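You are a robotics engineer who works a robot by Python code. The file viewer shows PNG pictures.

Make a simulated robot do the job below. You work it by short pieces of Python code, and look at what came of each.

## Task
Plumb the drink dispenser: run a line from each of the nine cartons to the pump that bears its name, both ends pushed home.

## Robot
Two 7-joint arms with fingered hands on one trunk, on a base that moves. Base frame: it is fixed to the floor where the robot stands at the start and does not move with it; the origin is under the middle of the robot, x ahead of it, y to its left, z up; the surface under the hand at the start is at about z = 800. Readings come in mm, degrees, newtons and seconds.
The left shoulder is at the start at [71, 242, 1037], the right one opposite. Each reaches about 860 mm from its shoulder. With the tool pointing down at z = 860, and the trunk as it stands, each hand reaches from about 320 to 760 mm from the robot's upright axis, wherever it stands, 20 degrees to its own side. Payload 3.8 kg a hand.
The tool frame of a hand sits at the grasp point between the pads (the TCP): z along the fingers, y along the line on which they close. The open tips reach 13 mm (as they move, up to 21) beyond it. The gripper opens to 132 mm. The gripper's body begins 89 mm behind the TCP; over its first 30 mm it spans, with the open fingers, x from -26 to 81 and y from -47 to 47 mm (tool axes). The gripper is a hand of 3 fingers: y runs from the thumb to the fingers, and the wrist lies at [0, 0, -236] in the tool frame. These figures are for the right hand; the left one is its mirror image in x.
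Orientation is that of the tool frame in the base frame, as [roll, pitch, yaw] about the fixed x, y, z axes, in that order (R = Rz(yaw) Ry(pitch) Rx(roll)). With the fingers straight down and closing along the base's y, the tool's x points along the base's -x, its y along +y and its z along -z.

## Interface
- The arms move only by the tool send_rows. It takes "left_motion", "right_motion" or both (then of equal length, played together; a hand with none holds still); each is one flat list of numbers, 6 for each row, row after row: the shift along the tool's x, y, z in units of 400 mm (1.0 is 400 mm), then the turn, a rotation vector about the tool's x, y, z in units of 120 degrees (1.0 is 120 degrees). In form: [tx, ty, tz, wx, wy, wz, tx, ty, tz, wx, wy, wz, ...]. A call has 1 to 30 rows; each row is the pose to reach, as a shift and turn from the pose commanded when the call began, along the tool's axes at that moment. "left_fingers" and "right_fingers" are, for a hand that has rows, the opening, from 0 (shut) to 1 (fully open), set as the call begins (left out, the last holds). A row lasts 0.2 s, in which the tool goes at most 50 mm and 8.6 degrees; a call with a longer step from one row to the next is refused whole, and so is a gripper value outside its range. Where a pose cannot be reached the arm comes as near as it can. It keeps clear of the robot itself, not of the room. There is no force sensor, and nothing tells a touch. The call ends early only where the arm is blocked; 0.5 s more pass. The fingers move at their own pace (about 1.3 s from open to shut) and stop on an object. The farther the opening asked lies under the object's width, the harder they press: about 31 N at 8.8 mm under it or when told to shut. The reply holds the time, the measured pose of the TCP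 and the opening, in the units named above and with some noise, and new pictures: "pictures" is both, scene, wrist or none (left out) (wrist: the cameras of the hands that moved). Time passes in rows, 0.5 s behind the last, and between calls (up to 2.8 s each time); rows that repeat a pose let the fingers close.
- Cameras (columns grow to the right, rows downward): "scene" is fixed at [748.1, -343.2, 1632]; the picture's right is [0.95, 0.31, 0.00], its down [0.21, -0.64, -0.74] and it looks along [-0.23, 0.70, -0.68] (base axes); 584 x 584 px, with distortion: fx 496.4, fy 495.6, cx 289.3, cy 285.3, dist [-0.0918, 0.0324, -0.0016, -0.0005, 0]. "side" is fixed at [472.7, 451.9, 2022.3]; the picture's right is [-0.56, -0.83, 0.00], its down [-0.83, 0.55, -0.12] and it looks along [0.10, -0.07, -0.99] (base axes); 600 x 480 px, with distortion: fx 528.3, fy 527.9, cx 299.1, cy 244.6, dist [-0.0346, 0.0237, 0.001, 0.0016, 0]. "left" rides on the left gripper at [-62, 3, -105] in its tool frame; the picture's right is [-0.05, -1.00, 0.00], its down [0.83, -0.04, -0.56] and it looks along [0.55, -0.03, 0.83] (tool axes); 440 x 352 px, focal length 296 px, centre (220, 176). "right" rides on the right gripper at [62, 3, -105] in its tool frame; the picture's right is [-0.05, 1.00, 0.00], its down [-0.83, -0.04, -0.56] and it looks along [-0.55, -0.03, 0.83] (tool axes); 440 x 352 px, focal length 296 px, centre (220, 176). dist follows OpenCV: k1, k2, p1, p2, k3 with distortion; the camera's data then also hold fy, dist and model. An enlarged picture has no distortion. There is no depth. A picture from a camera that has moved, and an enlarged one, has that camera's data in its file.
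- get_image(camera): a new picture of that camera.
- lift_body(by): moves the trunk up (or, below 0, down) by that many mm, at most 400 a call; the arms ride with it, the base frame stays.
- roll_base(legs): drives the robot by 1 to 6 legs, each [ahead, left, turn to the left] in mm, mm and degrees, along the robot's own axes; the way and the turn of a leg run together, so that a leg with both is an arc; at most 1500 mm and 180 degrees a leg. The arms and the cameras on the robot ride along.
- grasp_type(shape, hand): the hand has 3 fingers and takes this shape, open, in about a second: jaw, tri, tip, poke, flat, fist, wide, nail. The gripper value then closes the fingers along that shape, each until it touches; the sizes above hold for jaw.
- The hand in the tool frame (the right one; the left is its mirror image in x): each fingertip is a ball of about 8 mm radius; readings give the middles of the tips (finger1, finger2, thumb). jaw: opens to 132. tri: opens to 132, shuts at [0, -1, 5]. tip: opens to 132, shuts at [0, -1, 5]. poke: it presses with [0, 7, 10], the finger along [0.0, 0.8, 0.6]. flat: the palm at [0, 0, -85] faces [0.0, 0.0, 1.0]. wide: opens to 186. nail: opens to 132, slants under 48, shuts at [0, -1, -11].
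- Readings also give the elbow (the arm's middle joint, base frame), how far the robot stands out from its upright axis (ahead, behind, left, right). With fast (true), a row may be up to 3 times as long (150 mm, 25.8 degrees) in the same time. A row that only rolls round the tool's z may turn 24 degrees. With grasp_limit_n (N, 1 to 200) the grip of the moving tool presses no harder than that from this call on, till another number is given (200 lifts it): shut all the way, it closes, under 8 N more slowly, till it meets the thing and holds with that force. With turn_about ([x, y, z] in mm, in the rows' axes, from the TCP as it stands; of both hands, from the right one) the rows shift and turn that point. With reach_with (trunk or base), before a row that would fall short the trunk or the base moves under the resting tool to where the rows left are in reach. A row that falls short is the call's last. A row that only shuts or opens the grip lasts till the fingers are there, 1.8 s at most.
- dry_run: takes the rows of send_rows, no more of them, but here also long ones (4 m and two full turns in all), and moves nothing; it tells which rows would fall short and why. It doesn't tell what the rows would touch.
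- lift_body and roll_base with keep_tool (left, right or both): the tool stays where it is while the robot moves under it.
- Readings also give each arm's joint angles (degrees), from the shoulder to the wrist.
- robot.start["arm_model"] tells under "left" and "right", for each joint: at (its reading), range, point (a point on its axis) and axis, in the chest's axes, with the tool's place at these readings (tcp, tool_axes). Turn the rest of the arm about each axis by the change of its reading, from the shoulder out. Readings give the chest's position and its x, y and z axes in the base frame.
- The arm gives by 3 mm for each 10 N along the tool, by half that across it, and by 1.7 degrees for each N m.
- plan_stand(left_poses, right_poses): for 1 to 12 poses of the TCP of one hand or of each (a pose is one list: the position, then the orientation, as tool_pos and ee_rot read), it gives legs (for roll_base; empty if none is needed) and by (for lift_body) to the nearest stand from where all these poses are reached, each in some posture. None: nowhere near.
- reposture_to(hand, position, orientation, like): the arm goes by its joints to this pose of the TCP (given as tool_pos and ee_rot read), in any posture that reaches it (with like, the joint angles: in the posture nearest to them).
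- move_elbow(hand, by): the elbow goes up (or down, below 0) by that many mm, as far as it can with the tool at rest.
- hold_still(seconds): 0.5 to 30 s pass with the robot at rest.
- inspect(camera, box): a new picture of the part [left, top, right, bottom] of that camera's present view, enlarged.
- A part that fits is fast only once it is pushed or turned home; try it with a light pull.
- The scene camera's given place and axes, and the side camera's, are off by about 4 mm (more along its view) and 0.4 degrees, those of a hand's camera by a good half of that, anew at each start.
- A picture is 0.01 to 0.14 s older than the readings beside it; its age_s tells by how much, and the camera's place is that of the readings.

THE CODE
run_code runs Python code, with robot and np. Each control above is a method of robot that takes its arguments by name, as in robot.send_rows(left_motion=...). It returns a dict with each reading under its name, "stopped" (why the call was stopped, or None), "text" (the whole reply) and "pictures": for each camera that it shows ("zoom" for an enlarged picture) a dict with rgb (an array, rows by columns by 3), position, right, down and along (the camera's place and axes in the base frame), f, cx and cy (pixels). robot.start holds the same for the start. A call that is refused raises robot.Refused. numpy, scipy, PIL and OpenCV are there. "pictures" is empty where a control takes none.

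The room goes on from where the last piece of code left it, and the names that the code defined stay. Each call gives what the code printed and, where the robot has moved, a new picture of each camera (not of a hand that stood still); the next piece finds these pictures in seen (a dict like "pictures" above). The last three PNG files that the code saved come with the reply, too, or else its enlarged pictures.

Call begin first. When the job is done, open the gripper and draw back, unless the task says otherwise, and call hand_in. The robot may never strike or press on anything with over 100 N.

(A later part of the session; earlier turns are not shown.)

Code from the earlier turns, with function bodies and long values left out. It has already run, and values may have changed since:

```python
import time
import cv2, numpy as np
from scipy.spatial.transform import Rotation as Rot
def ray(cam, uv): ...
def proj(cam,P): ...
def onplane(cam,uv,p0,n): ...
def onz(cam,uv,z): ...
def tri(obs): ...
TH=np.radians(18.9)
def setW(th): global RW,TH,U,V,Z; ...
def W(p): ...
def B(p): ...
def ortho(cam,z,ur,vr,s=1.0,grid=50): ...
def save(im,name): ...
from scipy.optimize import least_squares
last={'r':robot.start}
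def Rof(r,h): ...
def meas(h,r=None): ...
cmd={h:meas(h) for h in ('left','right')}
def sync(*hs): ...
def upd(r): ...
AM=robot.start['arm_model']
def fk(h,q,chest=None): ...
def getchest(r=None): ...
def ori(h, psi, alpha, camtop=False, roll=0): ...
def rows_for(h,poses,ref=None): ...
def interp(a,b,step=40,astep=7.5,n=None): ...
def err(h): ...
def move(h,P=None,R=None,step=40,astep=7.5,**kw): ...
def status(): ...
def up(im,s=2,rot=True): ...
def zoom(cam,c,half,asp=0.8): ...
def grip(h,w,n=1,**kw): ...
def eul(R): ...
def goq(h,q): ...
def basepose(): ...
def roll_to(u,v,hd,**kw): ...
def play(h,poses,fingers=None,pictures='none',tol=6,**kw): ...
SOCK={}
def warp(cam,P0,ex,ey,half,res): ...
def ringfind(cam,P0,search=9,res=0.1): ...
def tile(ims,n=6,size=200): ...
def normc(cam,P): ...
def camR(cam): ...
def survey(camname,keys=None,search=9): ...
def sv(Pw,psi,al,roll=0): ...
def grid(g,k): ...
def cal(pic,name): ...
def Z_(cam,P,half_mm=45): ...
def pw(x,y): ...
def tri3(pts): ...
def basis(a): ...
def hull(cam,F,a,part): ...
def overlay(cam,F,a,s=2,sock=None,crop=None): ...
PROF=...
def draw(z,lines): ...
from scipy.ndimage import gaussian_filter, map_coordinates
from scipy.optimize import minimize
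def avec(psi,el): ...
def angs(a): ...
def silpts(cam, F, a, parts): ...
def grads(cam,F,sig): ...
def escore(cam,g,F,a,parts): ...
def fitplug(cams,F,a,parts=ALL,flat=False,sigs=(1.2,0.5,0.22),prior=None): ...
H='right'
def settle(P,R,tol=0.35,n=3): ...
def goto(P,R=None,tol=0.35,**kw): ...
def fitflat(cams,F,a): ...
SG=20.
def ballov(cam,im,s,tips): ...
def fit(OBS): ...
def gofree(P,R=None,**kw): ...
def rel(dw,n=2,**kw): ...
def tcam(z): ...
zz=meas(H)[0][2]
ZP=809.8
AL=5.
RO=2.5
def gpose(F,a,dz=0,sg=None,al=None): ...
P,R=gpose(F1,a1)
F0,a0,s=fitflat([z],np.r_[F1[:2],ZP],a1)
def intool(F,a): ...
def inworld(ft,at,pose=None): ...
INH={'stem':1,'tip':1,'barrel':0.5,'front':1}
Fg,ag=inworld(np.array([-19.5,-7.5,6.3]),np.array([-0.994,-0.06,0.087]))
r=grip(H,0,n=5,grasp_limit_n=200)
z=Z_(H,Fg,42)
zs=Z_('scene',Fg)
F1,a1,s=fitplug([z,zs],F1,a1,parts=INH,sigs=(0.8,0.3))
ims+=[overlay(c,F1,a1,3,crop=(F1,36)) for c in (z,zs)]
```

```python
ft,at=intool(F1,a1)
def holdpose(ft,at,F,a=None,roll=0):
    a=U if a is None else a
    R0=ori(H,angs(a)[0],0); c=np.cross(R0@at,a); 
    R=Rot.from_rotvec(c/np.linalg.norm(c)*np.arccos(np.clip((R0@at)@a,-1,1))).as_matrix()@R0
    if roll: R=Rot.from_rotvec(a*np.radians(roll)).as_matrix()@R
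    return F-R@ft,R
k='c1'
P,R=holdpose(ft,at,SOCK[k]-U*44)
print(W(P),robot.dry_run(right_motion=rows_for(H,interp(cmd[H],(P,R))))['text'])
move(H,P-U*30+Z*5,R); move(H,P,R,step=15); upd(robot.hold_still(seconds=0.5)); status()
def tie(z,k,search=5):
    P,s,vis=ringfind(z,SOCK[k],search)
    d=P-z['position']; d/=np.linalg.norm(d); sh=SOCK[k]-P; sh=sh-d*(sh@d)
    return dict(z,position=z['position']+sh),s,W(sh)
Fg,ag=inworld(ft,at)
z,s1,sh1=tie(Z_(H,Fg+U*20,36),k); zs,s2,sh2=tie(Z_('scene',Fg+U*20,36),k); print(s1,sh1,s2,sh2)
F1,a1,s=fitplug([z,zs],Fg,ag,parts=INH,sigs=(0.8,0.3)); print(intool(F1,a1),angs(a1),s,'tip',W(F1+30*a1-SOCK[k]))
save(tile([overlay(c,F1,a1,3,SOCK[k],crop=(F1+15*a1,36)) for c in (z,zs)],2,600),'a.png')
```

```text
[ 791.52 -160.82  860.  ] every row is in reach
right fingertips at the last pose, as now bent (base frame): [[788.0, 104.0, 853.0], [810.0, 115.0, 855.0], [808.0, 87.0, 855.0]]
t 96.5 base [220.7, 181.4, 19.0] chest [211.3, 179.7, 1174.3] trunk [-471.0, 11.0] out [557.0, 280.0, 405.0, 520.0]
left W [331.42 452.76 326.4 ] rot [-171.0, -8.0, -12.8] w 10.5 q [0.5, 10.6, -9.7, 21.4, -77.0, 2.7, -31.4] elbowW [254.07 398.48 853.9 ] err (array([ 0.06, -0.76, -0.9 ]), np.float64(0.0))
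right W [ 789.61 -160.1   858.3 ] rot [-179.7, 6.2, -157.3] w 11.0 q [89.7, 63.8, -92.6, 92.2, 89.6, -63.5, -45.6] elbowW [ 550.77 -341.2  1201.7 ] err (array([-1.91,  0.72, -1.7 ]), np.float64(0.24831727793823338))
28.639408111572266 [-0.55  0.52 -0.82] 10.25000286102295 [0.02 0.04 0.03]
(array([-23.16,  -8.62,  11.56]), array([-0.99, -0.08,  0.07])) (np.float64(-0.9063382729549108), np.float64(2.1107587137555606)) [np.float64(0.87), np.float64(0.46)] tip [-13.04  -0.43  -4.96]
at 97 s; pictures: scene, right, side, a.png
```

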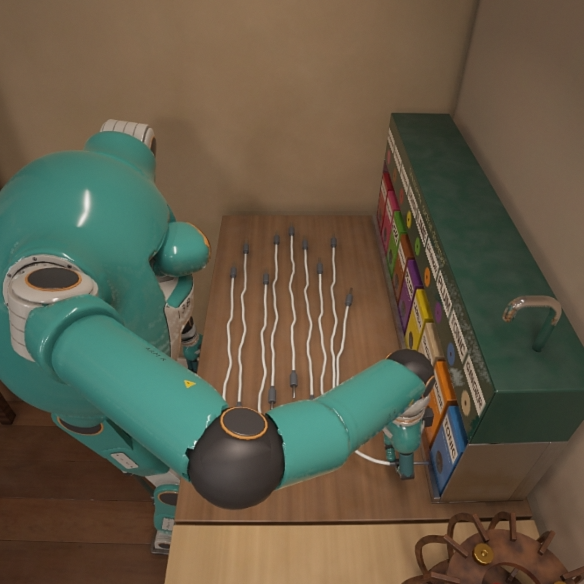

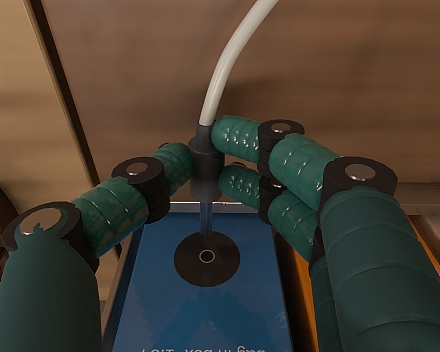

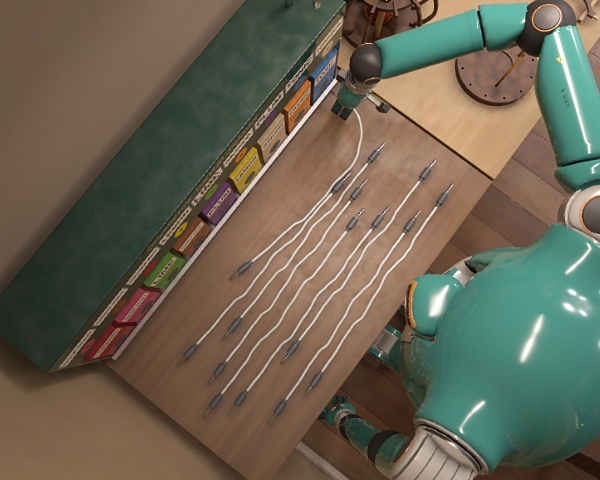

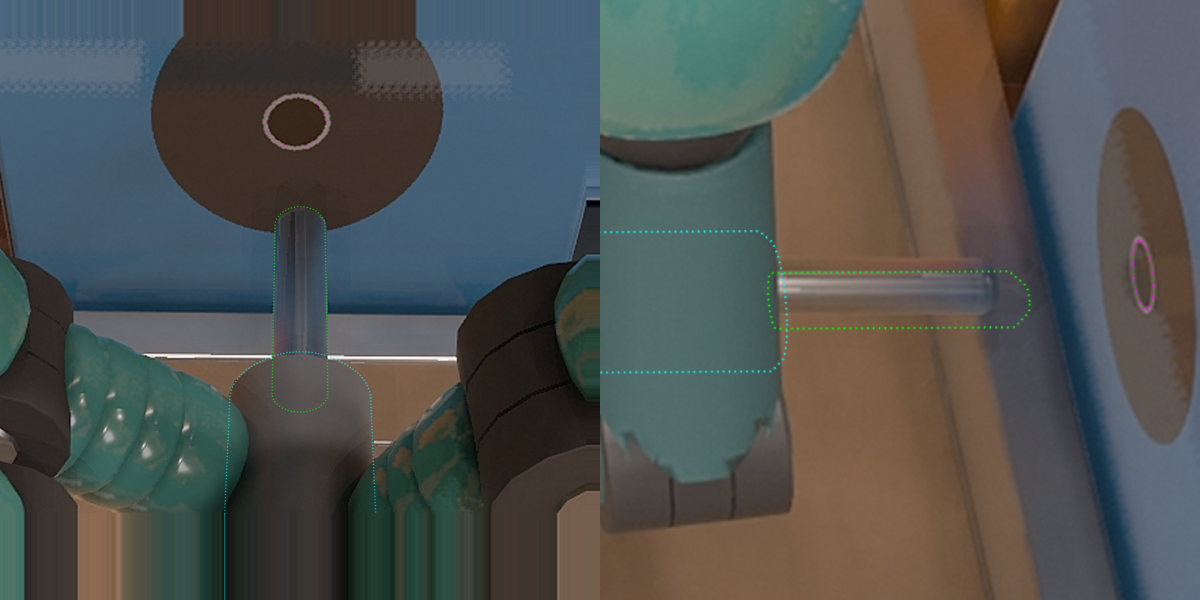

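```python
def handbig(x0=176,y0=104,nx=1,ny=3):
    rows=[];first=None
    for j in range(ny):
        row=[]
        for i in range(nx):
            p=robot.inspect(camera=H,box=[x0+80*i,y0+64*j,x0+80*(i+1),y0+64*(j+1)])['pictures']['zoom']; first=first or p; row.append(p['rgb'])
        rows.append(np.hstack(row))
    return cal(dict(first,rgb=np.vstack(rows)),H)
hb=handbig(168); hb,s1,sh1=tie(hb,k); print(s1,sh1,hb['f'],hb['cx'],hb['cy'])
HP={'stem':1,'tip':1,'barrel':0.7,'front':1,'cone':1,'s0':12}
F2,a2,s=fitplug([hb],F1,a1,parts=HP,sigs=(0.3,0.15)); print(intool(F2,a2),angs(a2),s,'tip',W(F2+30*a2-SOCK[k]))
d=F2-hb['position']; d/=np.linalg.norm(d)
for t in (-8,-6,-4,-2):
    F3,a3,s=fitplug([hb],F2+d*t,U,parts=HP,sigs=(0.3,0.15)); print(t,intool(F3,a3),angs(a3),s,'tip',W(F3+30*a3-SOCK[k]))
def axview(z,F,a,srange=(-10,50),half=9,res=0.06):
    d=F+a*20-z['position']; e=np.cross(d,a); e/=np.linalg.norm(e)
    if e[2]>0: e=-e
    c=(srange[0]+srange[1])/2
    im,xs,ys=warp(z,F+a*c,a,e,((srange[1]-srange[0])/2,half),res)
    lab=cv2.cvtColor(im,cv2.COLOR_RGB2LAB).astype(np.float32)
    lo,hi=np.percentile(lab[...,0],(0.5,97)); lab[...,0]=np.clip((lab[...,0]-lo)/(hi-lo)*230,0,255); lab[...,1:]=np.clip((lab[...,1:]-128)*1.8+128,0,255)
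    im=cv2.cvtColor(lab.astype(np.uint8),cv2.COLOR_LAB2RGB)
    T=lambda s,r:(int((s-srange[0])/res),int((r+half)/res))
    for s in np.arange(0,28.3,2):
        for r in (-3.15,3.15): cv2.circle(im,T(s,r),1,(0,255,0),-1)
    for r in (-1.6,0,1.6): cv2.circle(im,T(30,r),2,(0,255,0),-1)
    return im
save(np.vstack([axview(zs,SOCK[k]-U*46,U),axview(zs,F3,a3)]),'a.png'); save(overlay(hb,F3,a3,1,SOCK[k]),'b.png')
```

```text
30.108129501342773 [-0.6   0.52 -0.89] 1628.2 286.0 396.0
(array([-18.95,  -8.07,   7.  ]), array([-0.99, -0.09,  0.1 ])) (np.float64(-1.14751016030601), np.float64(0.5524456188461347)) [np.float64(0.74)] tip [-17.72  -0.3   -1.71]
-8 (array([-15.7 ,  -8.01,   1.91]), array([-0.99, -0.06,  0.11])) (np.float64(0.3035439595555853), np.float64(-0.23336481949988244)) [np.float64(0.53)] tip [-21.49   0.31   2.59]
-6 (array([-17.7 ,  -7.91,   5.64]), array([-0.99, -0.09,  0.1 ])) (np.float64(-1.202220420462043), np.float64(0.37337308708792044)) [np.float64(0.78)] tip [-19.12  -0.25  -0.58]
-4 (array([-17.68,  -7.91,   5.61]), array([-0.99, -0.09,  0.1 ])) (np.float64(-1.19898426116081), np.float64(0.3693445407221726)) [np.float64(0.77)] tip [-19.15  -0.24  -0.56]
-2 (array([-17.68,  -7.91,   5.61]), array([-0.99, -0.09,  0.1 ])) (np.float64(-1.2019136737738454), np.float64(0.3754504994356809)) [np.float64(0.77)] tip [-19.15  -0.25  -0.55]
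at 97 s; pictures: a.png, b.png
```

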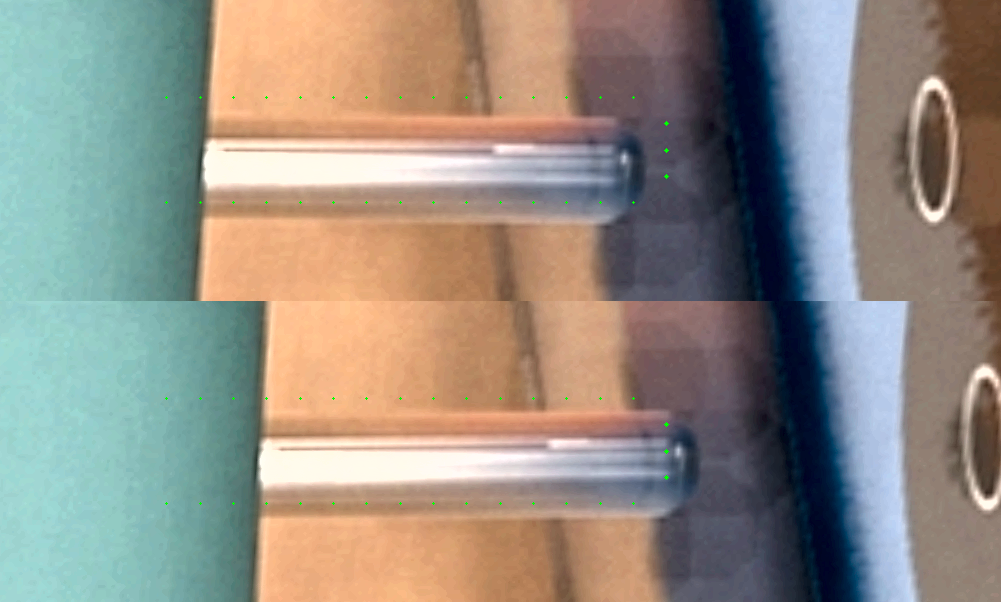

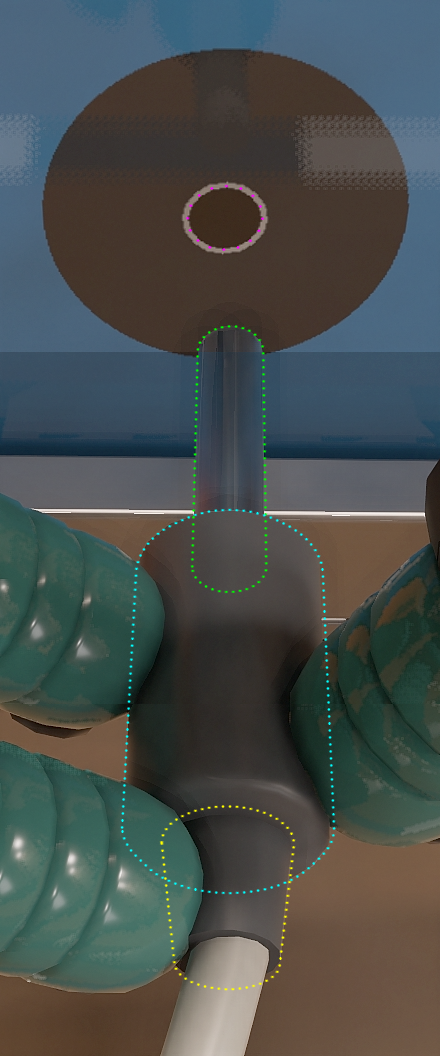

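```python
PROF['stem']=[(0,3.15),(27.9,3.15),(29.2,2.55),(30,1.6)]
def support(cam,F,a,circs,phis,sgn=1):
    v=F+a*circs[-1][0]-cam['position']; v/=np.linalg.norm(v); ap=a-v*(a@v); ap/=np.linalg.norm(ap); e2=np.cross(v,ap)
    ph=np.radians(phis); m=sgn*np.cos(ph)[:,None]*ap+np.sin(ph)[:,None]*e2
    mr=m-(m@a)[:,None]*a; mr/=np.linalg.norm(mr,axis=1)[:,None]+1e-9
    C=np.stack([F+s*a+r*mr for s,r in circs]); i=np.einsum('cij,ij->ci',C,m).argmax(0)
    return C[i,np.arange(len(m))],m
def silpts(cam,F,a,parts):
    d=cam['position']-F; dp=d-a*(d@a); D=np.linalg.norm(dp); e1=dp/D; e2=np.cross(a,e1); front=d@a>0
    P=[];N=[];Wt=[]
    def add(p,n,w): P.append(p);N.append(n);Wt.append(np.full(len(p),float(w)))
    def side(ss,rs,w):
        for sg in (1,-1):
            cs=rs/D; n=cs[:,None]*e1+sg*np.sqrt(1-cs**2)[:,None]*e2
            add(F+ss[:,None]*a+rs[:,None]*n,n,w)
    def arc(s,r,t0,t1,n,w):
        t=np.radians(np.linspace(t0,t1,n)); nn=np.cos(t)[:,None]*e1+np.sin(t)[:,None]*e2
        Q=F+s*a+r*nn; m=np.cross(np.cross(a,nn),Q-cam['position']); m/=np.linalg.norm(m,axis=1)[:,None]; add(Q,m,w)
    if 'stem' in parts: side(np.linspace(parts.get('s0',6),parts.get('s1',27.5),20),np.full(20,3.15),parts['stem'])
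    if 'tip' in parts: add(*support(cam,F,a,PROF['stem'][1:],np.linspace(-65,65,12)),parts['tip'])
    if 'barrel' in parts: side(np.linspace(-26,-2,20),np.full(20,7.9),parts['barrel'])
    if 'front' in parts: add(*support(cam,F,a,PROF['barrel'][2:],np.r_[np.linspace(-75,-15,8),np.linspace(15,75,8)] if front else np.linspace(-75,75,16)),parts['front'])
    if 'cone' in parts:
        side(np.linspace(-37,-33,5),np.linspace(3.8,4.3,5),parts['cone']); arc(-38,3.7,-50,50,8,parts['cone'])
    return np.vstack(P),np.vstack(N),np.concatenate(Wt)
def escore(cam,g,F,a,parts):
    P,N,w=silpts(cam,F,a,parts); p=proj(cam,P); n=proj(cam,P+0.1*N)-p; n/=np.linalg.norm(n,axis=1)[:,None]
    co=[p[:,1],p[:,0]]
    v=np.stack([map_coordinates(g[0][c],co,order=1)*n[:,0]+map_coordinates(g[1][c],co,order=1)*n[:,1] for c in range(3)])
    m=np.sqrt((v**2).sum(0)); return (w*np.log1p(np.minimum(m,40)/6)).sum()/w.sum()
SP={'stem':1,'tip':1.5,'s0':8}
def fitjoint(hb,zs,F,a,show=False):
    F,a,s=fitplug([hb],F,a,parts=HP,sigs=(0.6,0.3,0.15))
    gh=grads(hb,F,0.15); gs=grads(zs,F,0.25); c=hb['position']; best=[]
    # slide the front face and the tip separately along their lines of sight
    T=F+30*a; dF=(F-c)/np.linalg.norm(F-c); dT=(T-c)/np.linalg.norm(T-c)
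    for t in np.arange(-4.5,4.6,0.25):
        for dp in np.arange(-2,2.1,0.5):
            Tn=T+dT*t; Fn=F+dF*(t+dp); an=(Tn-Fn)/np.linalg.norm(Tn-Fn); Fn=Tn-30*an
            best.append((escore(hb,gh,Fn,an,HP)+escore(zs,gs,Fn,an,SP),t,dp,Fn,an))
    best.sort(key=lambda x:-x[0])
    if show: print([(round(b[0],2),b[1],b[2]) for b in best[:8]])
    Fj,aj,s=fitplug([hb,zs],best[0][3],best[0][4],parts=[HP,SP],sigs=(0.2,))
    return Fj,aj,s,best[0][1]
t0=time.time(); F3,a3,s,t=fitjoint(hb,zs,F3,a3,True); print(time.time()-t0,intool(F3,a3),angs(a3),s,t,'tip',W(F3+30*a3-SOCK[k]))
save(np.vstack([axview(zs,F3,a3),axview(hb,F3,a3)]),'a.png')
```

```text
[(np.float64(2.29), np.float64(2.0), np.float64(0.0)), (np.float64(2.27), np.float64(2.25), np.float64(0.0)), (np.float64(2.23), np.float64(1.75), np.float64(0.0)), (np.float64(2.2), np.float64(2.5), np.float64(0.0)), (np.float64(2.19), np.float64(2.0), np.float64(0.5)), (np.float64(2.18), np.float64(2.0), np.float64(-0.5)), (np.float64(2.16), np.float64(2.25), np.float64(-0.5)), (np.float64(2.15), np.float64(1.75), np.float64(0.5))]
2.0712103843688965 (array([-19.3 ,  -8.11,   7.48]), array([-0.99, -0.09,  0.09])) (np.float64(-1.156681795781123), np.float64(0.7809133955990283)) [np.float64(1.25), np.float64(1.03)] 2.0 tip [-17.33  -0.32  -2.03]
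at 97 s; pictures: a.png
```

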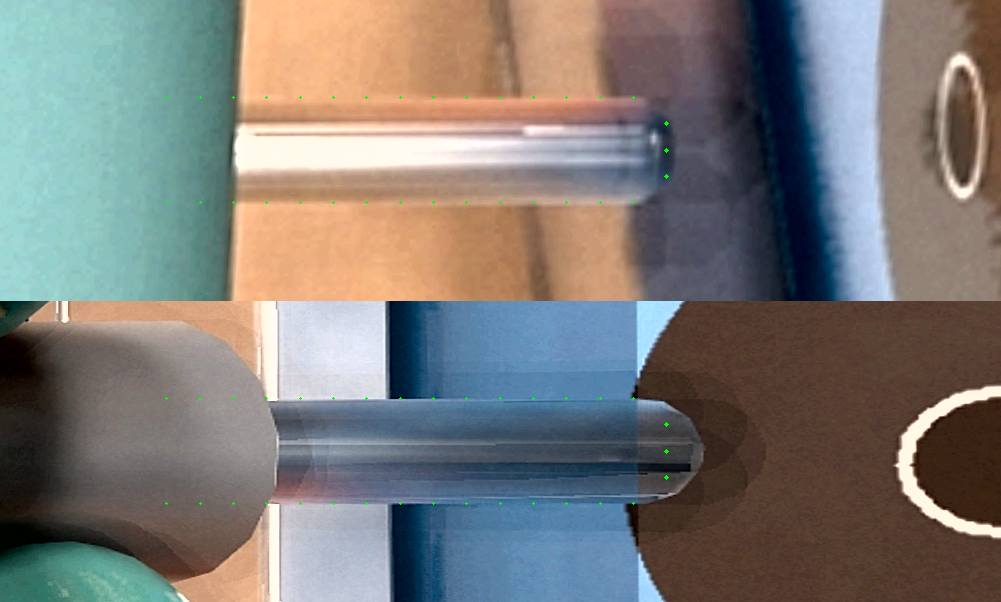

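```python
def rot_between(a,b):
    c=np.cross(a,b); n=np.linalg.norm(c)
    return np.eye(3) if n<1e-9 else Rot.from_rotvec(c/n*np.arctan2(n,a@b)).as_matrix()
ST={}   # plug pose in the frame of the commanded tool pose
def setplug(F,a): P,R=cmd[H]; ST['f']=R.T@(F-P); ST['a']=R.T@a
def plugnow(): return inworld(ST['f'],ST['a'],cmd[H])
def plugpose(F,a=None):
    a=U if a is None else a; R=rot_between(cmd[H][1]@ST['a'],a)@cmd[H][1]; return F-R@ST['f'],R
def look(k,joint=True):
    Fg,ag=plugnow()
    ftc=proj(cal(robot.get_image(camera=H)['pictures'][H],H),Fg)
    hb,s1,sh1=tie(handbig(int(np.clip(ftc[0]-40,150,220))),k)
    zs,s2,sh2=tie(Z_('scene',Fg+U*20,36),k,2.5)
    return hb,zs,(round(s1),sh1,round(s2),sh2)
def measure(k,init=None):
    hb,zs,info=look(k); Fg,ag=init or plugnow()
    F,a,s,t=fitjoint(hb,zs,Fg,ag); setplug(F,a)
    print('tie',info,'| tip',W(F+30*a-SOCK[k]),'angs',np.round(angs(a),2),'score',np.round(s,2),'slide',t,'in tool',*intool(F,a))
    return F,a,np.vstack([axview(zs,F,a,res=0.08),axview(hb,F,a,res=0.08)])
setplug(F3,a3)
play(H,interp(cmd[H],plugpose(SOCK[k]-U*34),step=8)+[plugpose(SOCK[k]-U*34)]*2)
F4,a4,im=measure(k); save(im,'a.png')
```

```text
tie (21, array([-0.77,  0.82, -0.98]), 9, array([-0.01,  0.08,  0.04])) | tip [-3.09 -0.05  0.33] angs [0.07 0.71] score [1.6  1.78] slide -0.75 in tool [-18.63  -8.19   7.72] [-0.99 -0.08  0.09]
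at 97 s; pictures: scene, right, side, a.png
```

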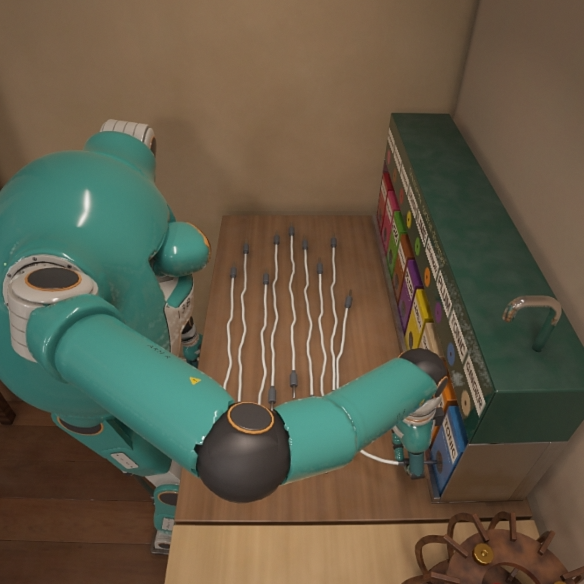

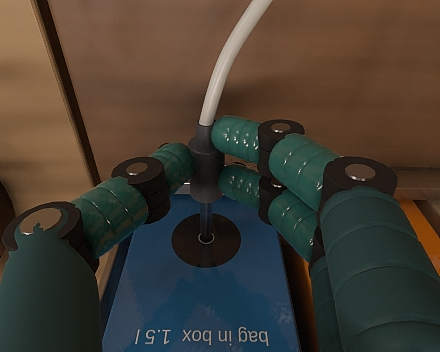

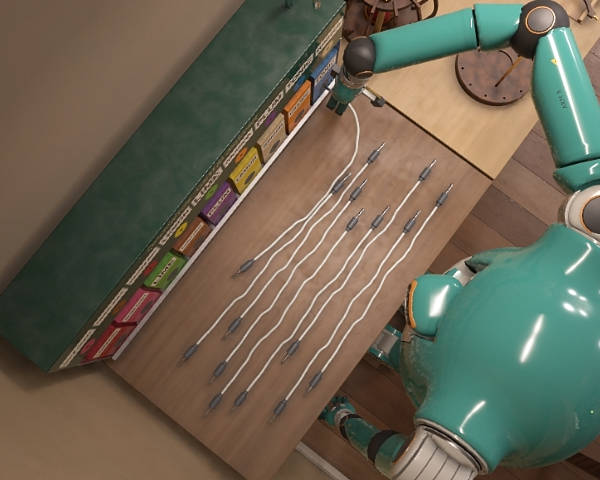

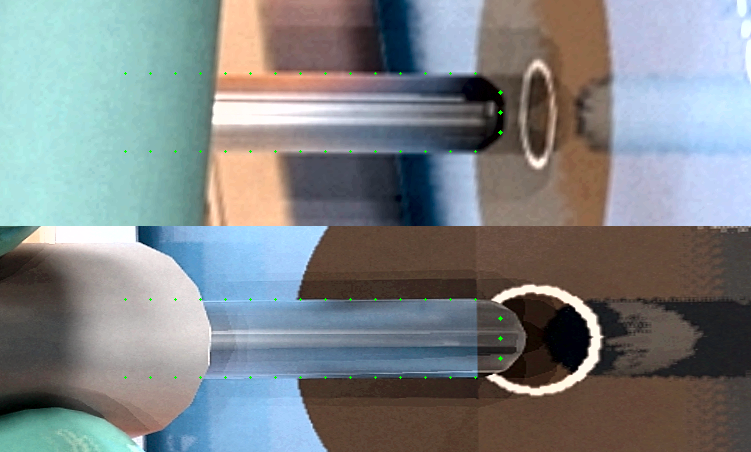

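```python
def pushto(k,depth,step=3,hold=1):
    tg=plugpose(SOCK[k]+U*(depth-30)); r=play(H,interp(cmd[H],tg,step=step)+[tg]*hold,tol=12); return r
def snap(k):
    a=cal(zoom(H,(208,190),72),H); b=Z_('scene',SOCK[k]-U*15,40)
    return [overlay(a,None,None,1),overlay(b,None,None,1)[58:-58]]
print('free',err(H)); ims=[]
for dpt in (10,20,26):
    r=pushto(k,dpt); print(dpt,err(H),r['right_width'],r['right_fingertips']); ims+=snap(k)
    if r['bad'] or err(H)[0][0]<-6: break
save(tile(ims[0::2]+ims[1::2],len(ims)//2,440),'a.png')
```

```text
free (array([-0.41,  0.76, -1.49]), np.float64(0.2423591600113542))
10 (array([-1.75, -0.87, -1.77]), np.float64(0.18103632450648197)) 11.0 [[11.3, 4.7, 4.5], [-12.2, 5.3, 5.0], [0.2, -19.0, 3.3]]
20 (array([-4.89,  0.05, -1.57]), np.float64(0.502792145373324)) 10.9 [[11.3, 4.7, 4.5], [-12.2, 5.3, 5.0], [-0.2, -18.4, 2.3]]
26 (array([-5.13,  0.19, -1.97]), np.float64(0.7260305837904591)) 10.7 [[11.3, 4.7, 4.5], [-12.2, 5.3, 5.0], [-0.2, -18.4, 2.3]]
at 101 s; pictures: scene, right, side, a.png
```

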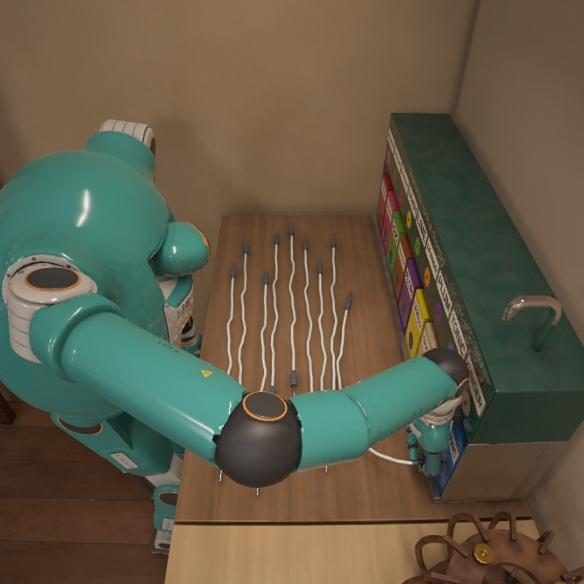

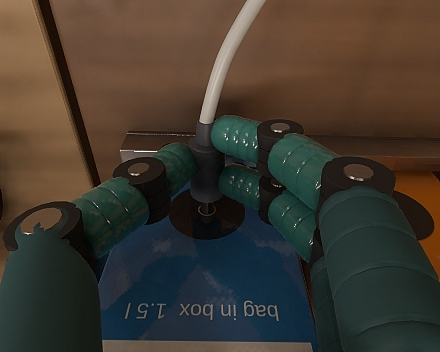

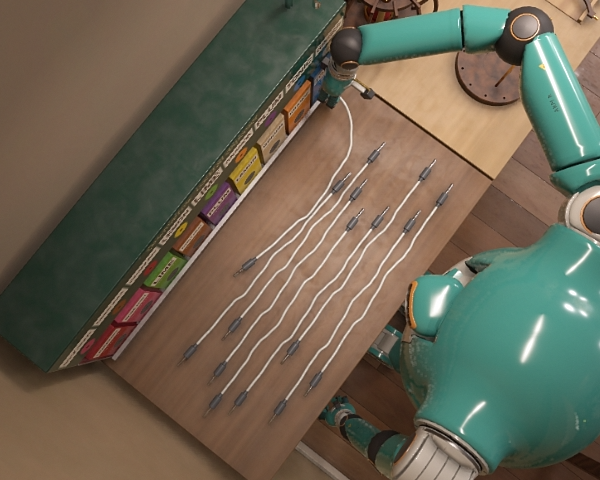

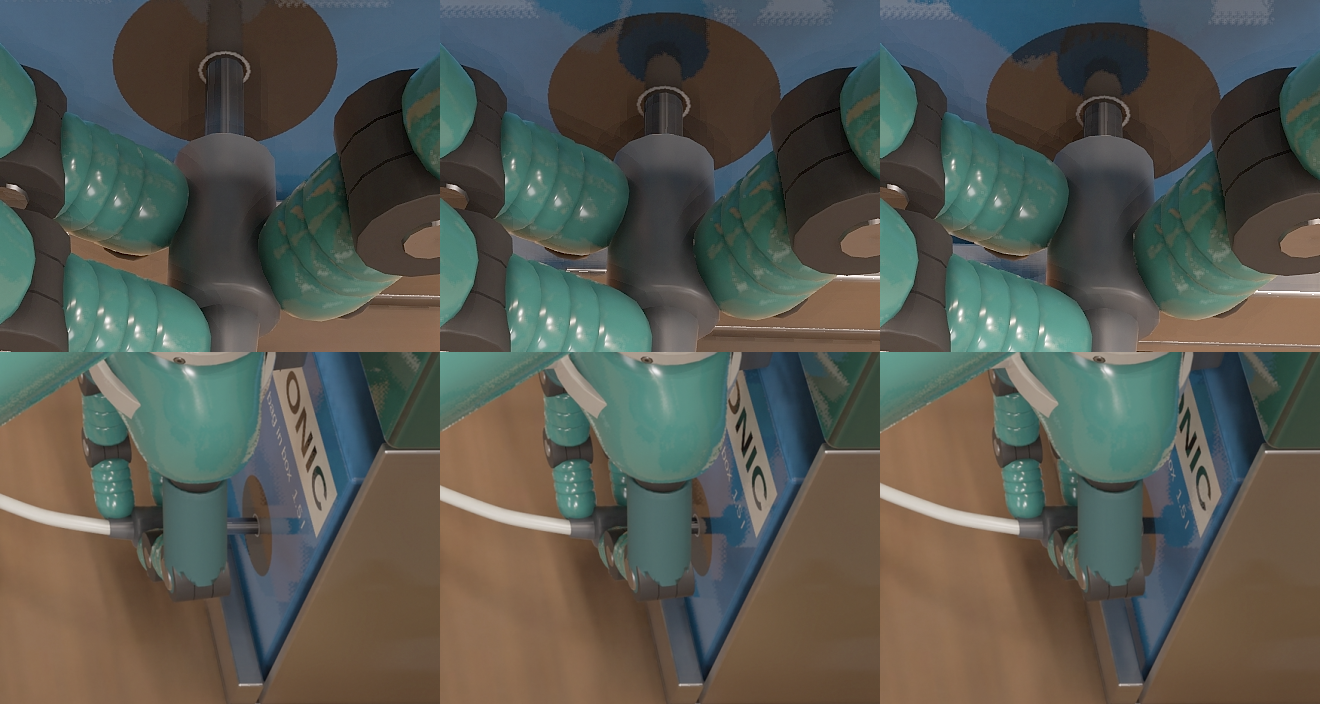

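```python
def discfind(z,k,r0=18.0,ang=(-80,80),search=4):
    # shift of the disc's upper rim on the face plane
    im,xs,ys=warp(z,SOCK[k],-V,-Z,27,0.1); g=np.sqrt(im.astype(np.float32)/255)*255
    gx=np.stack([gaussian_filter(g[...,c],1.5,order=(0,1)) for c in range(3)]); gy=np.stack([gaussian_filter(g[...,c],1.5,order=(1,0)) for c in range(3)])
    t=np.radians(np.linspace(*ang,80)); nx,ny=np.sin(t),-np.cos(t)
    def sco(p):
        co=[(p[1]+r0*ny+27)*10,(p[0]+r0*nx+27)*10]
        v=np.stack([map_coordinates(gx[c],co,order=1)*nx+map_coordinates(gy[c],co,order=1)*ny for c in range(3)])
        return np.log1p(np.sqrt((v**2).sum(0))*2).mean()
    g_=np.arange(-search,search+.01,0.25); best=max((sco((x,y)),x,y) for x in g_ for y in g_)
    s=minimize(lambda p:-sco(p),best[1:],method='Nelder-Mead',options=dict(xatol=0.02,initial_simplex=np.array(best[1:])+np.array([[0,0],[.15,0],[0,.15]])))
    return SOCK[k]-V*s.x[0]-Z*s.x[1],-s.fun
for r0 in (17.6,17.8,18,18.2): 
    P_,s=discfind(hb,k,r0,(-120,120)); print(r0,W(P_-SOCK[k]),s)
```

```text
17.6 [0.   1.37 0.79] 1.9169600319363276
17.8 [-0.    1.1   0.82] 2.0096080857913137
18 [0.   0.86 0.79] 2.1043475103611167
18.2 [-0.    0.64  0.72] 2.2922984276028533
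at 101 s; pictures: none, as the robot has not moved
```

```python
for r0 in (18.4,18.6,18.8,19.0): 
    P_,s=discfind(hb,k,r0,(-120,120)); print(r0,W(P_-SOCK[k]),s)
```

```text
18.4 [0.   0.42 0.61] 2.4827800290325373
18.6 [0.   0.04 0.42] 2.8453042240918203
18.8 [0.   0.02 0.2 ] 3.5724476576786217
19.0 [-0.    0.02  0.02] 3.630948906251949
at 101 s; pictures: none, as the robot has not moved
```

```python
GP={'barrel':0.6,'front':1.5,'cone':1}
def gap(k,Fa=None):
    z=cal(zoom(H,(208,185),65),H)
    P_,s=discfind(z,k,18.95,(-75,75)); d=P_-z['position']; d/=np.linalg.norm(d); sh=SOCK[k]-P_; sh-=d*(sh@d); z=dict(z,position=z['position']+sh)
    # the plug lies on the socket's axis: search its depth
    F0=inworld(*ST['m'])[0]; g=grads(z,F0,0.25); u0=(F0-SOCK[k])@U
    us=np.arange(u0-5,min(u0+5,2),0.1); sco=[escore(z,g,SOCK[k]+U*u,U,{'front':1}) for u in us]
    return -us[int(np.argmax(sco))],-u0,z,s
ST['m']=(np.array([-18.9,-8.15,7.6]),at)
ims=[]
for dpt in (26,29,32,35,37):
    if dpt>26: r=pushto(k,dpt)
    g,g0,z,s=gap(k); print(dpt,'gap',round(g,1),'by reading',round(g0,1),round(s,1),err(H),last['r']['right_width']); ims.append(overlay(z,SOCK[k]-U*g,U,1))
    if r['bad'] or err(H)[0][0]<-8: break
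save(tile(ims,3,440),'a.png')
```

```text
26 gap 10.4 by reading 8.5 2.6 (array([-5.13,  0.19, -1.97]), np.float64(0.7260305837904591)) 10.7
29 gap 9.4 by reading 7.1 2.9 (array([-6.67,  0.44, -3.17]), np.float64(0.9149233916782907)) 10.7
32 gap 4.6 by reading 3.3 2.8 (array([-5.91,  0.63, -1.67]), np.float64(0.7260305837904591)) 10.7
35 gap 1.9 by reading 0.3 2.9 (array([-5.94,  0.03, -2.07]), np.float64(0.7374586086192559)) 10.7
37 gap 0.1 by reading -0.8 2.7 (array([-6.86,  1.04, -2.37]), np.float64(0.6623557706803237)) 10.7
at 103 s; pictures: scene, right, side, a.png
```

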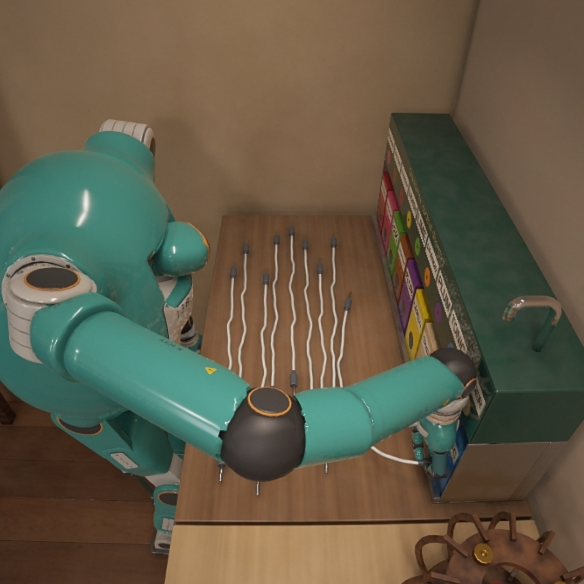

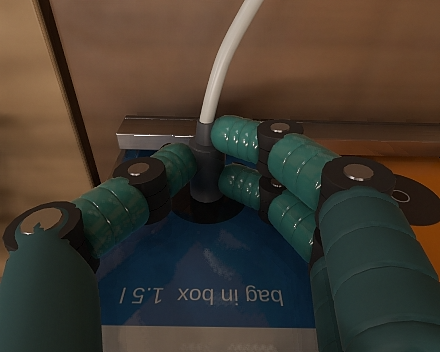

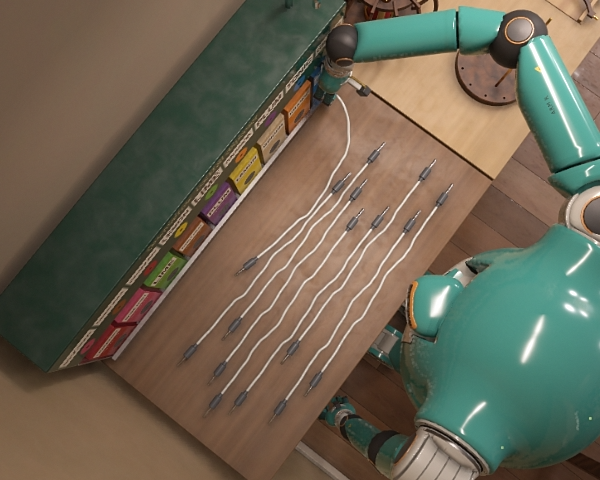

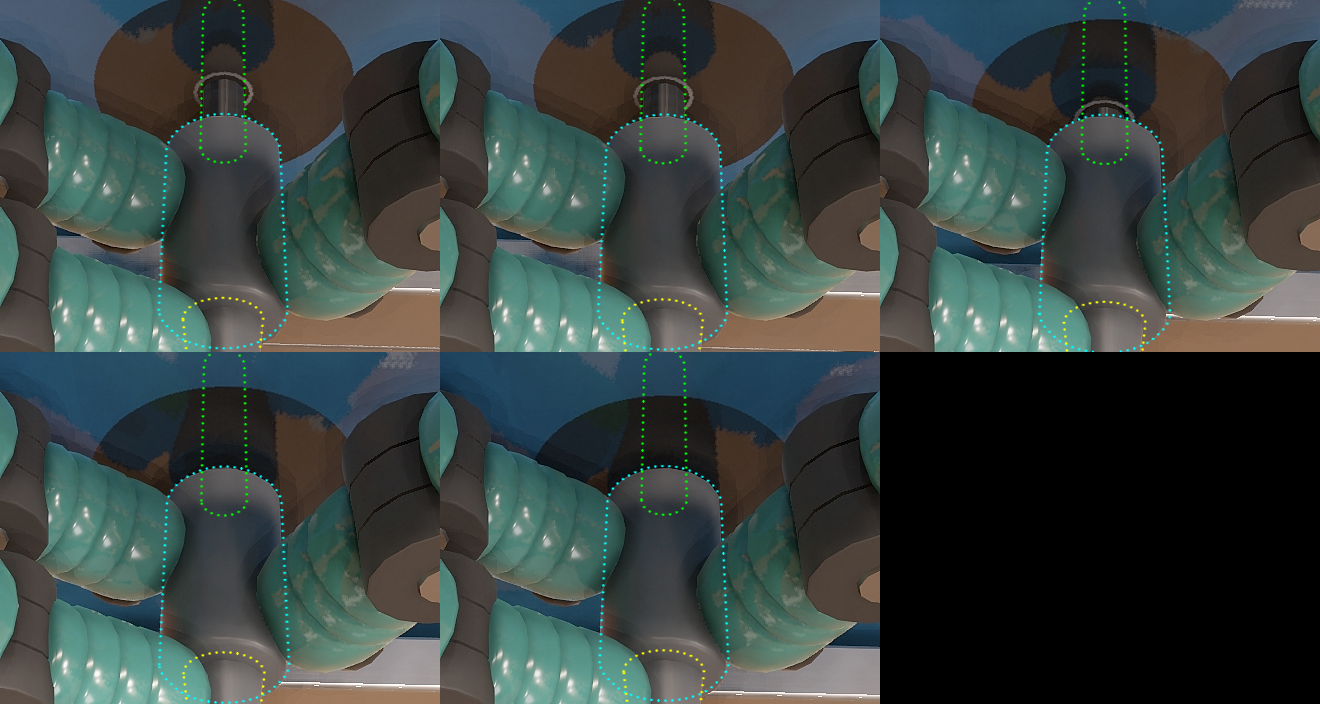

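```python
for dpt in (38.5,30,28.5,30):
    r=pushto(k,dpt)
    g,g0,z,s=gap(k); print(dpt,'gap',round(g,1),'by reading',round(g0,1),round(s,1),err(H),last['r']['right_width'])
r=grip(H,32); print(r['right_width'],r['right_fingertips'])
g,g0,z,s=gap(k); print('open: gap',g)
rel([-12,0,0],n=2); rel([-25,0,45],n=3); rel([-60,0,40],n=3)
zs=Z_('scene',SOCK[k]-U*15,40); zd=Z_('side',SOCK[k]-U*15,40); z=Z_(H,SOCK[k]-U*15,40)
save(tile([overlay(c,SOCK[k],U,3,crop=(SOCK[k]-15*U,36)) for c in (z,zs,zd)],3,480),'a.png')
```

```text
38.5 gap 0.2 by reading -0.7 2.7 (array([-8.45,  1.07, -2.37]), np.float64(0.7435219910567357)) 10.7
30 gap 0.1 by reading -0.4 2.7 (array([-0.3 ,  0.98, -2.27]), np.float64(0.2801343066538966)) 10.7
28.5 gap 0.1 by reading -0.7 2.7 (array([ 1.51, -0.29, -2.37]), np.float64(0.13936937658549453)) 10.6
30 gap -0.1 by reading -0.8 2.7 (array([ 0.1 , -0.32, -2.17]), np.float64(0.2570386451820771)) 10.6
31.6 [[11.8, 25.2, 6.9], [-12.2, 25.2, 5.2], [-0.3, -24.8, 4.1]]
open: gap -0.18308378146154602
at 110 s; pictures: scene, right, side, a.png
```

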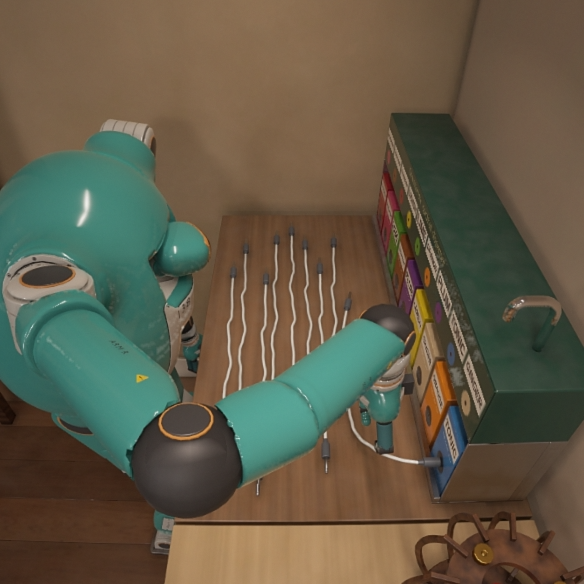

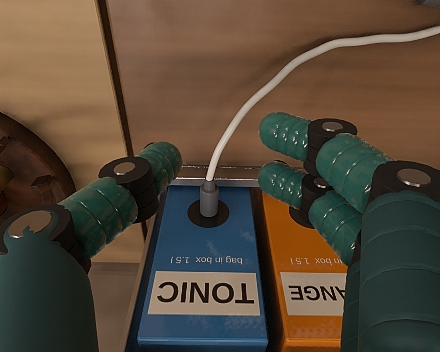

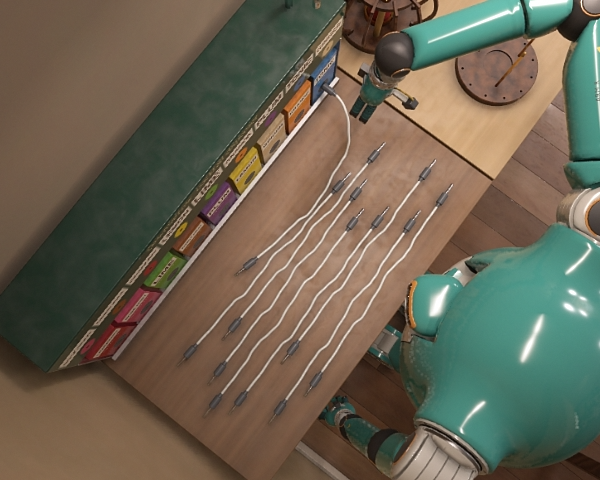

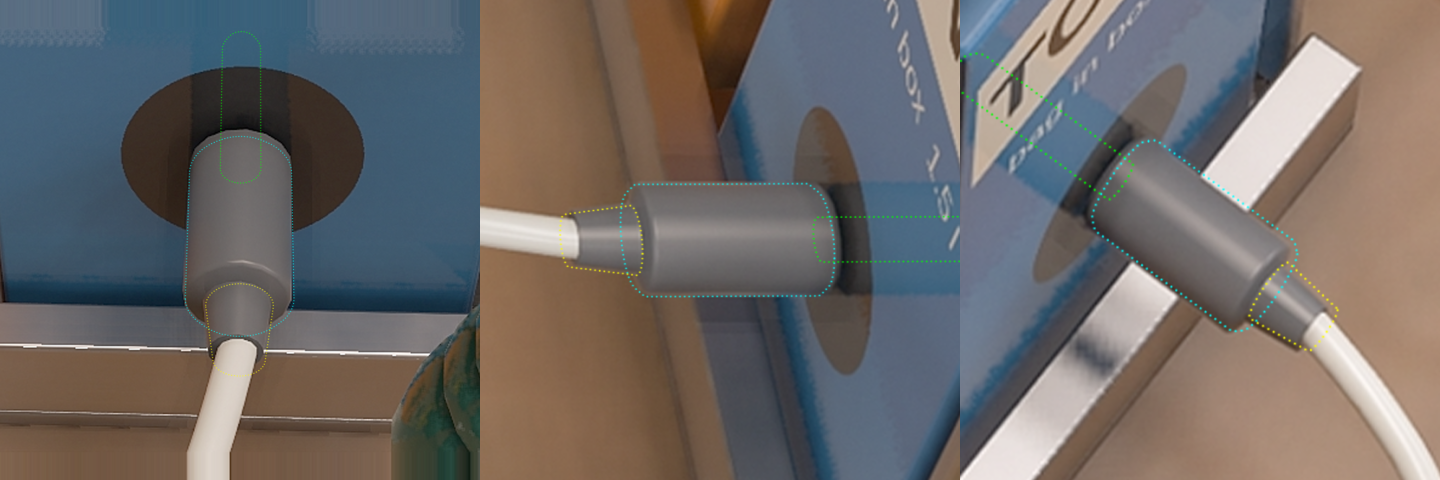

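```python
LIM=np.array(AM['right']['range'])
def chest_at(u,v,hd):
    x,y,h=last['r']['robot x, y, heading']; cp,cR=getchest(); R0=Rot.from_euler('z',h,degrees=True).as_matrix()
    lp=R0.T@(cp-[x,y,0]); lR=R0.T@cR; R1=Rot.from_euler('z',hd+np.degrees(TH),degrees=True).as_matrix()
    return B([u,v,0])+R1@lp,R1@lR
def ik(P,R,chest=None,q0=None):
    q0=np.array(last['r']['right_joint angles']) if q0 is None else q0; chest=chest or getchest()
    def f(q):
        p,r,_=fk(H,q,chest); return np.r_[p-P,np.degrees(Rot.from_matrix(r.T@R).as_rotvec())*3,(q-q0)*0.01]
    s=least_squares(f,np.clip(q0,LIM[:,0]+4.1,LIM[:,1]-4.1),bounds=(LIM[:,0]+4,LIM[:,1]-4),max_nfev=60)
    pts=fk(H,s.x,chest)[2]
    return s.x,float(np.linalg.norm(s.fun[:6])),float(np.linalg.norm(pts[5]-pts[1])),W(pts[3])
q=np.array(last['r']['left_joint angles'])
for qq in ([-8,6,0,15,-70,3,-48],[-8,5,0,15,-70,3,0],[-8,5,0,15,-70,3,-100]):
    P,R,pts=fk('left',qq); print(qq,W(P)-np.r_[basepose()[:2],0],W(R[:,0]),W(pts[3]))
try: r=goq('left',[-8,6,0,15,-70,3,-48])
except robot.Refused as e: print(e)
status()
def topview(ur=(400,880),vr=(-260,660),s=1.3,z=None):
    c=cal(robot.get_image(camera='side')['pictures']['side'],'side'); return ortho(c,z or ZP,ur,vr,s)
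save(topview(),'a.png')
```

```text
[-8, 6, 0, 15, -70, 3, -48] [-116.67  323.82  327.77] [ 0.89 -0.46 -0.06] [202.71 377.74 857.6 ]
[-8, 5, 0, 15, -70, 3, 0] [-116.42  309.16  326.48] [ 0.93  0.36 -0.01] [202.79 372.14 857.03]
[-8, 5, 0, 15, -70, 3, -100] [-116.43  309.14  326.48] [ 0.19 -0.98 -0.05] [202.79 372.14 857.03]
None [-8.8, 5.9, 0.3, 16.4, -81.2, 3.1, -37.3] [150.49 423.17 328.1 ] [199.85 376.57 862.3 ] [512.0, 280.0, 377.0, 546.0]
t 111.3 base [220.8, 181.4, 19.0] chest [210.5, 178.8, 1174.5] trunk [-471.0, 11.0] out [512.0, 280.0, 377.0, 546.0]
left W [150.49 423.17 328.1 ] rot [-177.9, 3.0, -8.5] w 10.5 q [-8.8, 5.9, 0.3, 16.4, -81.2, 3.1, -37.3] elbowW [199.85 376.57 862.3 ] err (array([0., 0., 0.]), np.float64(0.0))
right W [ 741.2  -159.49  946.3 ] rot [-180.0, 4.7, -156.4] w 31.5 q [97.2, 73.6, -89.7, 105.9, 95.2, -72.3, -42.7] elbowW [ 520.28 -365.11 1252.3 ] err (array([0., 0., 0.]), np.float64(0.0))
at 111 s; pictures: scene, left, side, a.png
```

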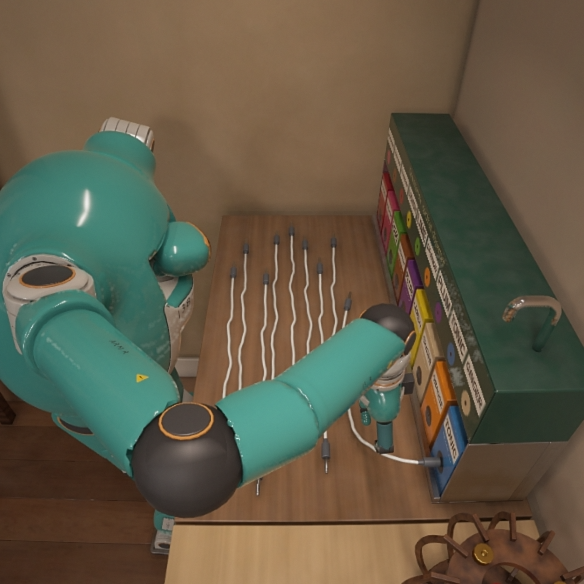

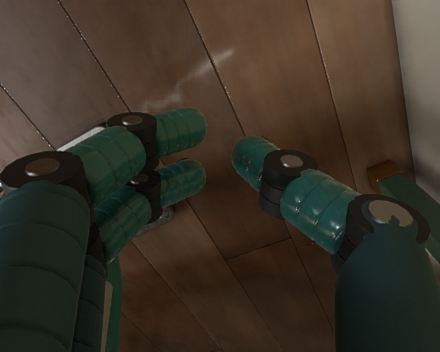

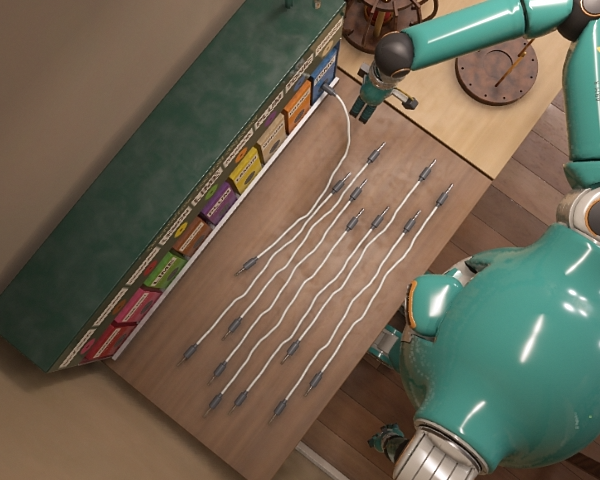

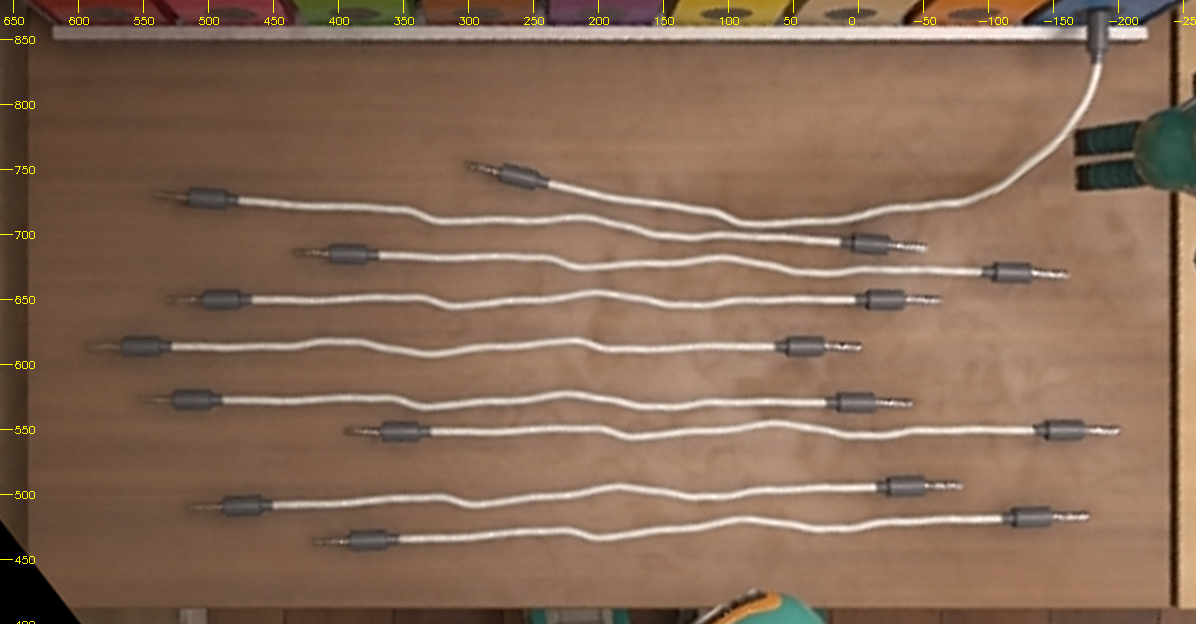

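```python
Ft,a_t=B([748,272,ZP]),avec(78,0)
ft0,at0=np.array([-19.3,-8.1,7.5]),np.array([-0.992,-0.08,0.095])
for st in ((270,230,0),(280,250,0),(260,250,15)):
    ch=chest_at(*st); print(st)
    for nm,tg in (('pick',gpose(Ft,a_t)),('p2',holdpose(ft0,at0,SOCK['p2']+5*U)),('c2',holdpose(ft0,at0,SOCK['c2']+5*U,roll=-20)),('p1',holdpose(ft0,at0,SOCK['p1']+5*U)),('p4',holdpose(ft0,at0,SOCK['p4']+5*U)),('L2',gpose(B([728,515,ZP]),V))):
        print('  ',nm,*ik(*tg,ch))
print(W(holdpose(ft0,at0,SOCK['c2'],roll=-20)[1][:,2]))
```

```text
(270, 230, 0)
   pick [ 91.77  26.27 -90.    76.64  92.06 -66.51 -99.56] 0.005366643101372637 523.3181320295982 [ 623.46  -23.42 1146.58]
   p2 [103.65  65.59 -85.62  75.42 102.67 -84.3  -63.49] 0.0032550603634667924 526.8682262578319 [ 549.42 -198.94 1270.29]
   c2 [ 94.21  50.41 -99.15  75.13  82.55 -75.34 -47.98] 0.0023822728455066876 527.7152374599907 [ 594.38 -145.99 1197.93]
   p1 [100.82  71.52 -85.45  68.52 103.29 -84.92 -76.68] 0.004395955812653526 545.8531505471826 [ 527.24 -226.06 1264.86]
   p4 [109.15  45.01 -85.56  72.23 102.56 -84.44 -45.28] 0.0035407416697178173 535.8840922967289 [ 603.09  -93.09 1274.48]
   L2 [  99.15  -19.    -89.97   20.16  102.71  -65.79 -122.87] 25.24015812733596 620.7099484181412 [ 534.22  211.11 1121.98]
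(280, 250, 0)
   pick [ 91.34  30.28 -90.67  82.32  91.04 -65.64 -97.75] 0.004636564287222066 505.9733221247814 [ 631.94  -25.84 1150.76]
   p2 [103.08  68.98 -85.64  77.76 102.78 -84.07 -64.63] 0.0030049465505497335 519.9901672927851 [ 546.89 -193.52 1271.18]
   c2 [ 93.69  54.03 -99.33  78.55  81.68 -74.63 -47.96] 0.0019364860859895836 517.6242247725514 [ 594.87 -143.97 1201.49]
   p1 [100.19  74.37 -85.48  69.76 103.53 -84.75 -78.41] 0.0042588130435379035 542.5998589660952 [ 525.41 -217.25 1265.46]
   p4 [108.7   49.15 -85.63  77.03 102.51 -84.01 -44.72] 0.002920174208648086 522.1578095031999 [ 604.99  -95.04 1276.93]
   L2 [  99.02  -19.    -89.93   19.33  103.2   -69.31 -123.88] 12.159473679081673 621.0569782411882 [ 544.21  230.94 1121.42]
(260, 250, 15)
   pick [ 87.84  49.33 -92.16  94.52  89.34 -62.01 -89.75] 0.003165957498800324 464.57972278209917 [ 669.44  -33.24 1166.96]
   p2 [ 99.81  91.32 -87.37  88.78 103.3  -82.86 -61.75] 0.0017423733339309417 484.73045706597236 [ 553.31 -206.77 1277.8 ]
   c2 [  88.98   75.04 -100.29   90.5    80.66  -72.71  -42.43] 0.0005315985703543046 478.81136744237693 [ 614.9  -156.54 1218.76]
   p1 [ 96.93  97.07 -88.28  80.45 105.08 -82.69 -76.46] 0.0028581325277507643 511.80524848636185 [ 527.35 -227.15 1275.58]
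   p4 [105.54  70.63 -86.97  89.89 102.05 -83.51 -39.03] 0.0012520738646914515 480.93516195150596 [ 626.45 -114.91 1281.75]
   L2 [  94.11    3.19  -86.67   39.71   96.84  -70.97 -110.93] 0.01726283665043643 603.2332907068752 [ 612.82  213.46 1126.05]
[ 0.1  -0.34 -0.94]
at 111 s; pictures: none, as the robot has not moved
```

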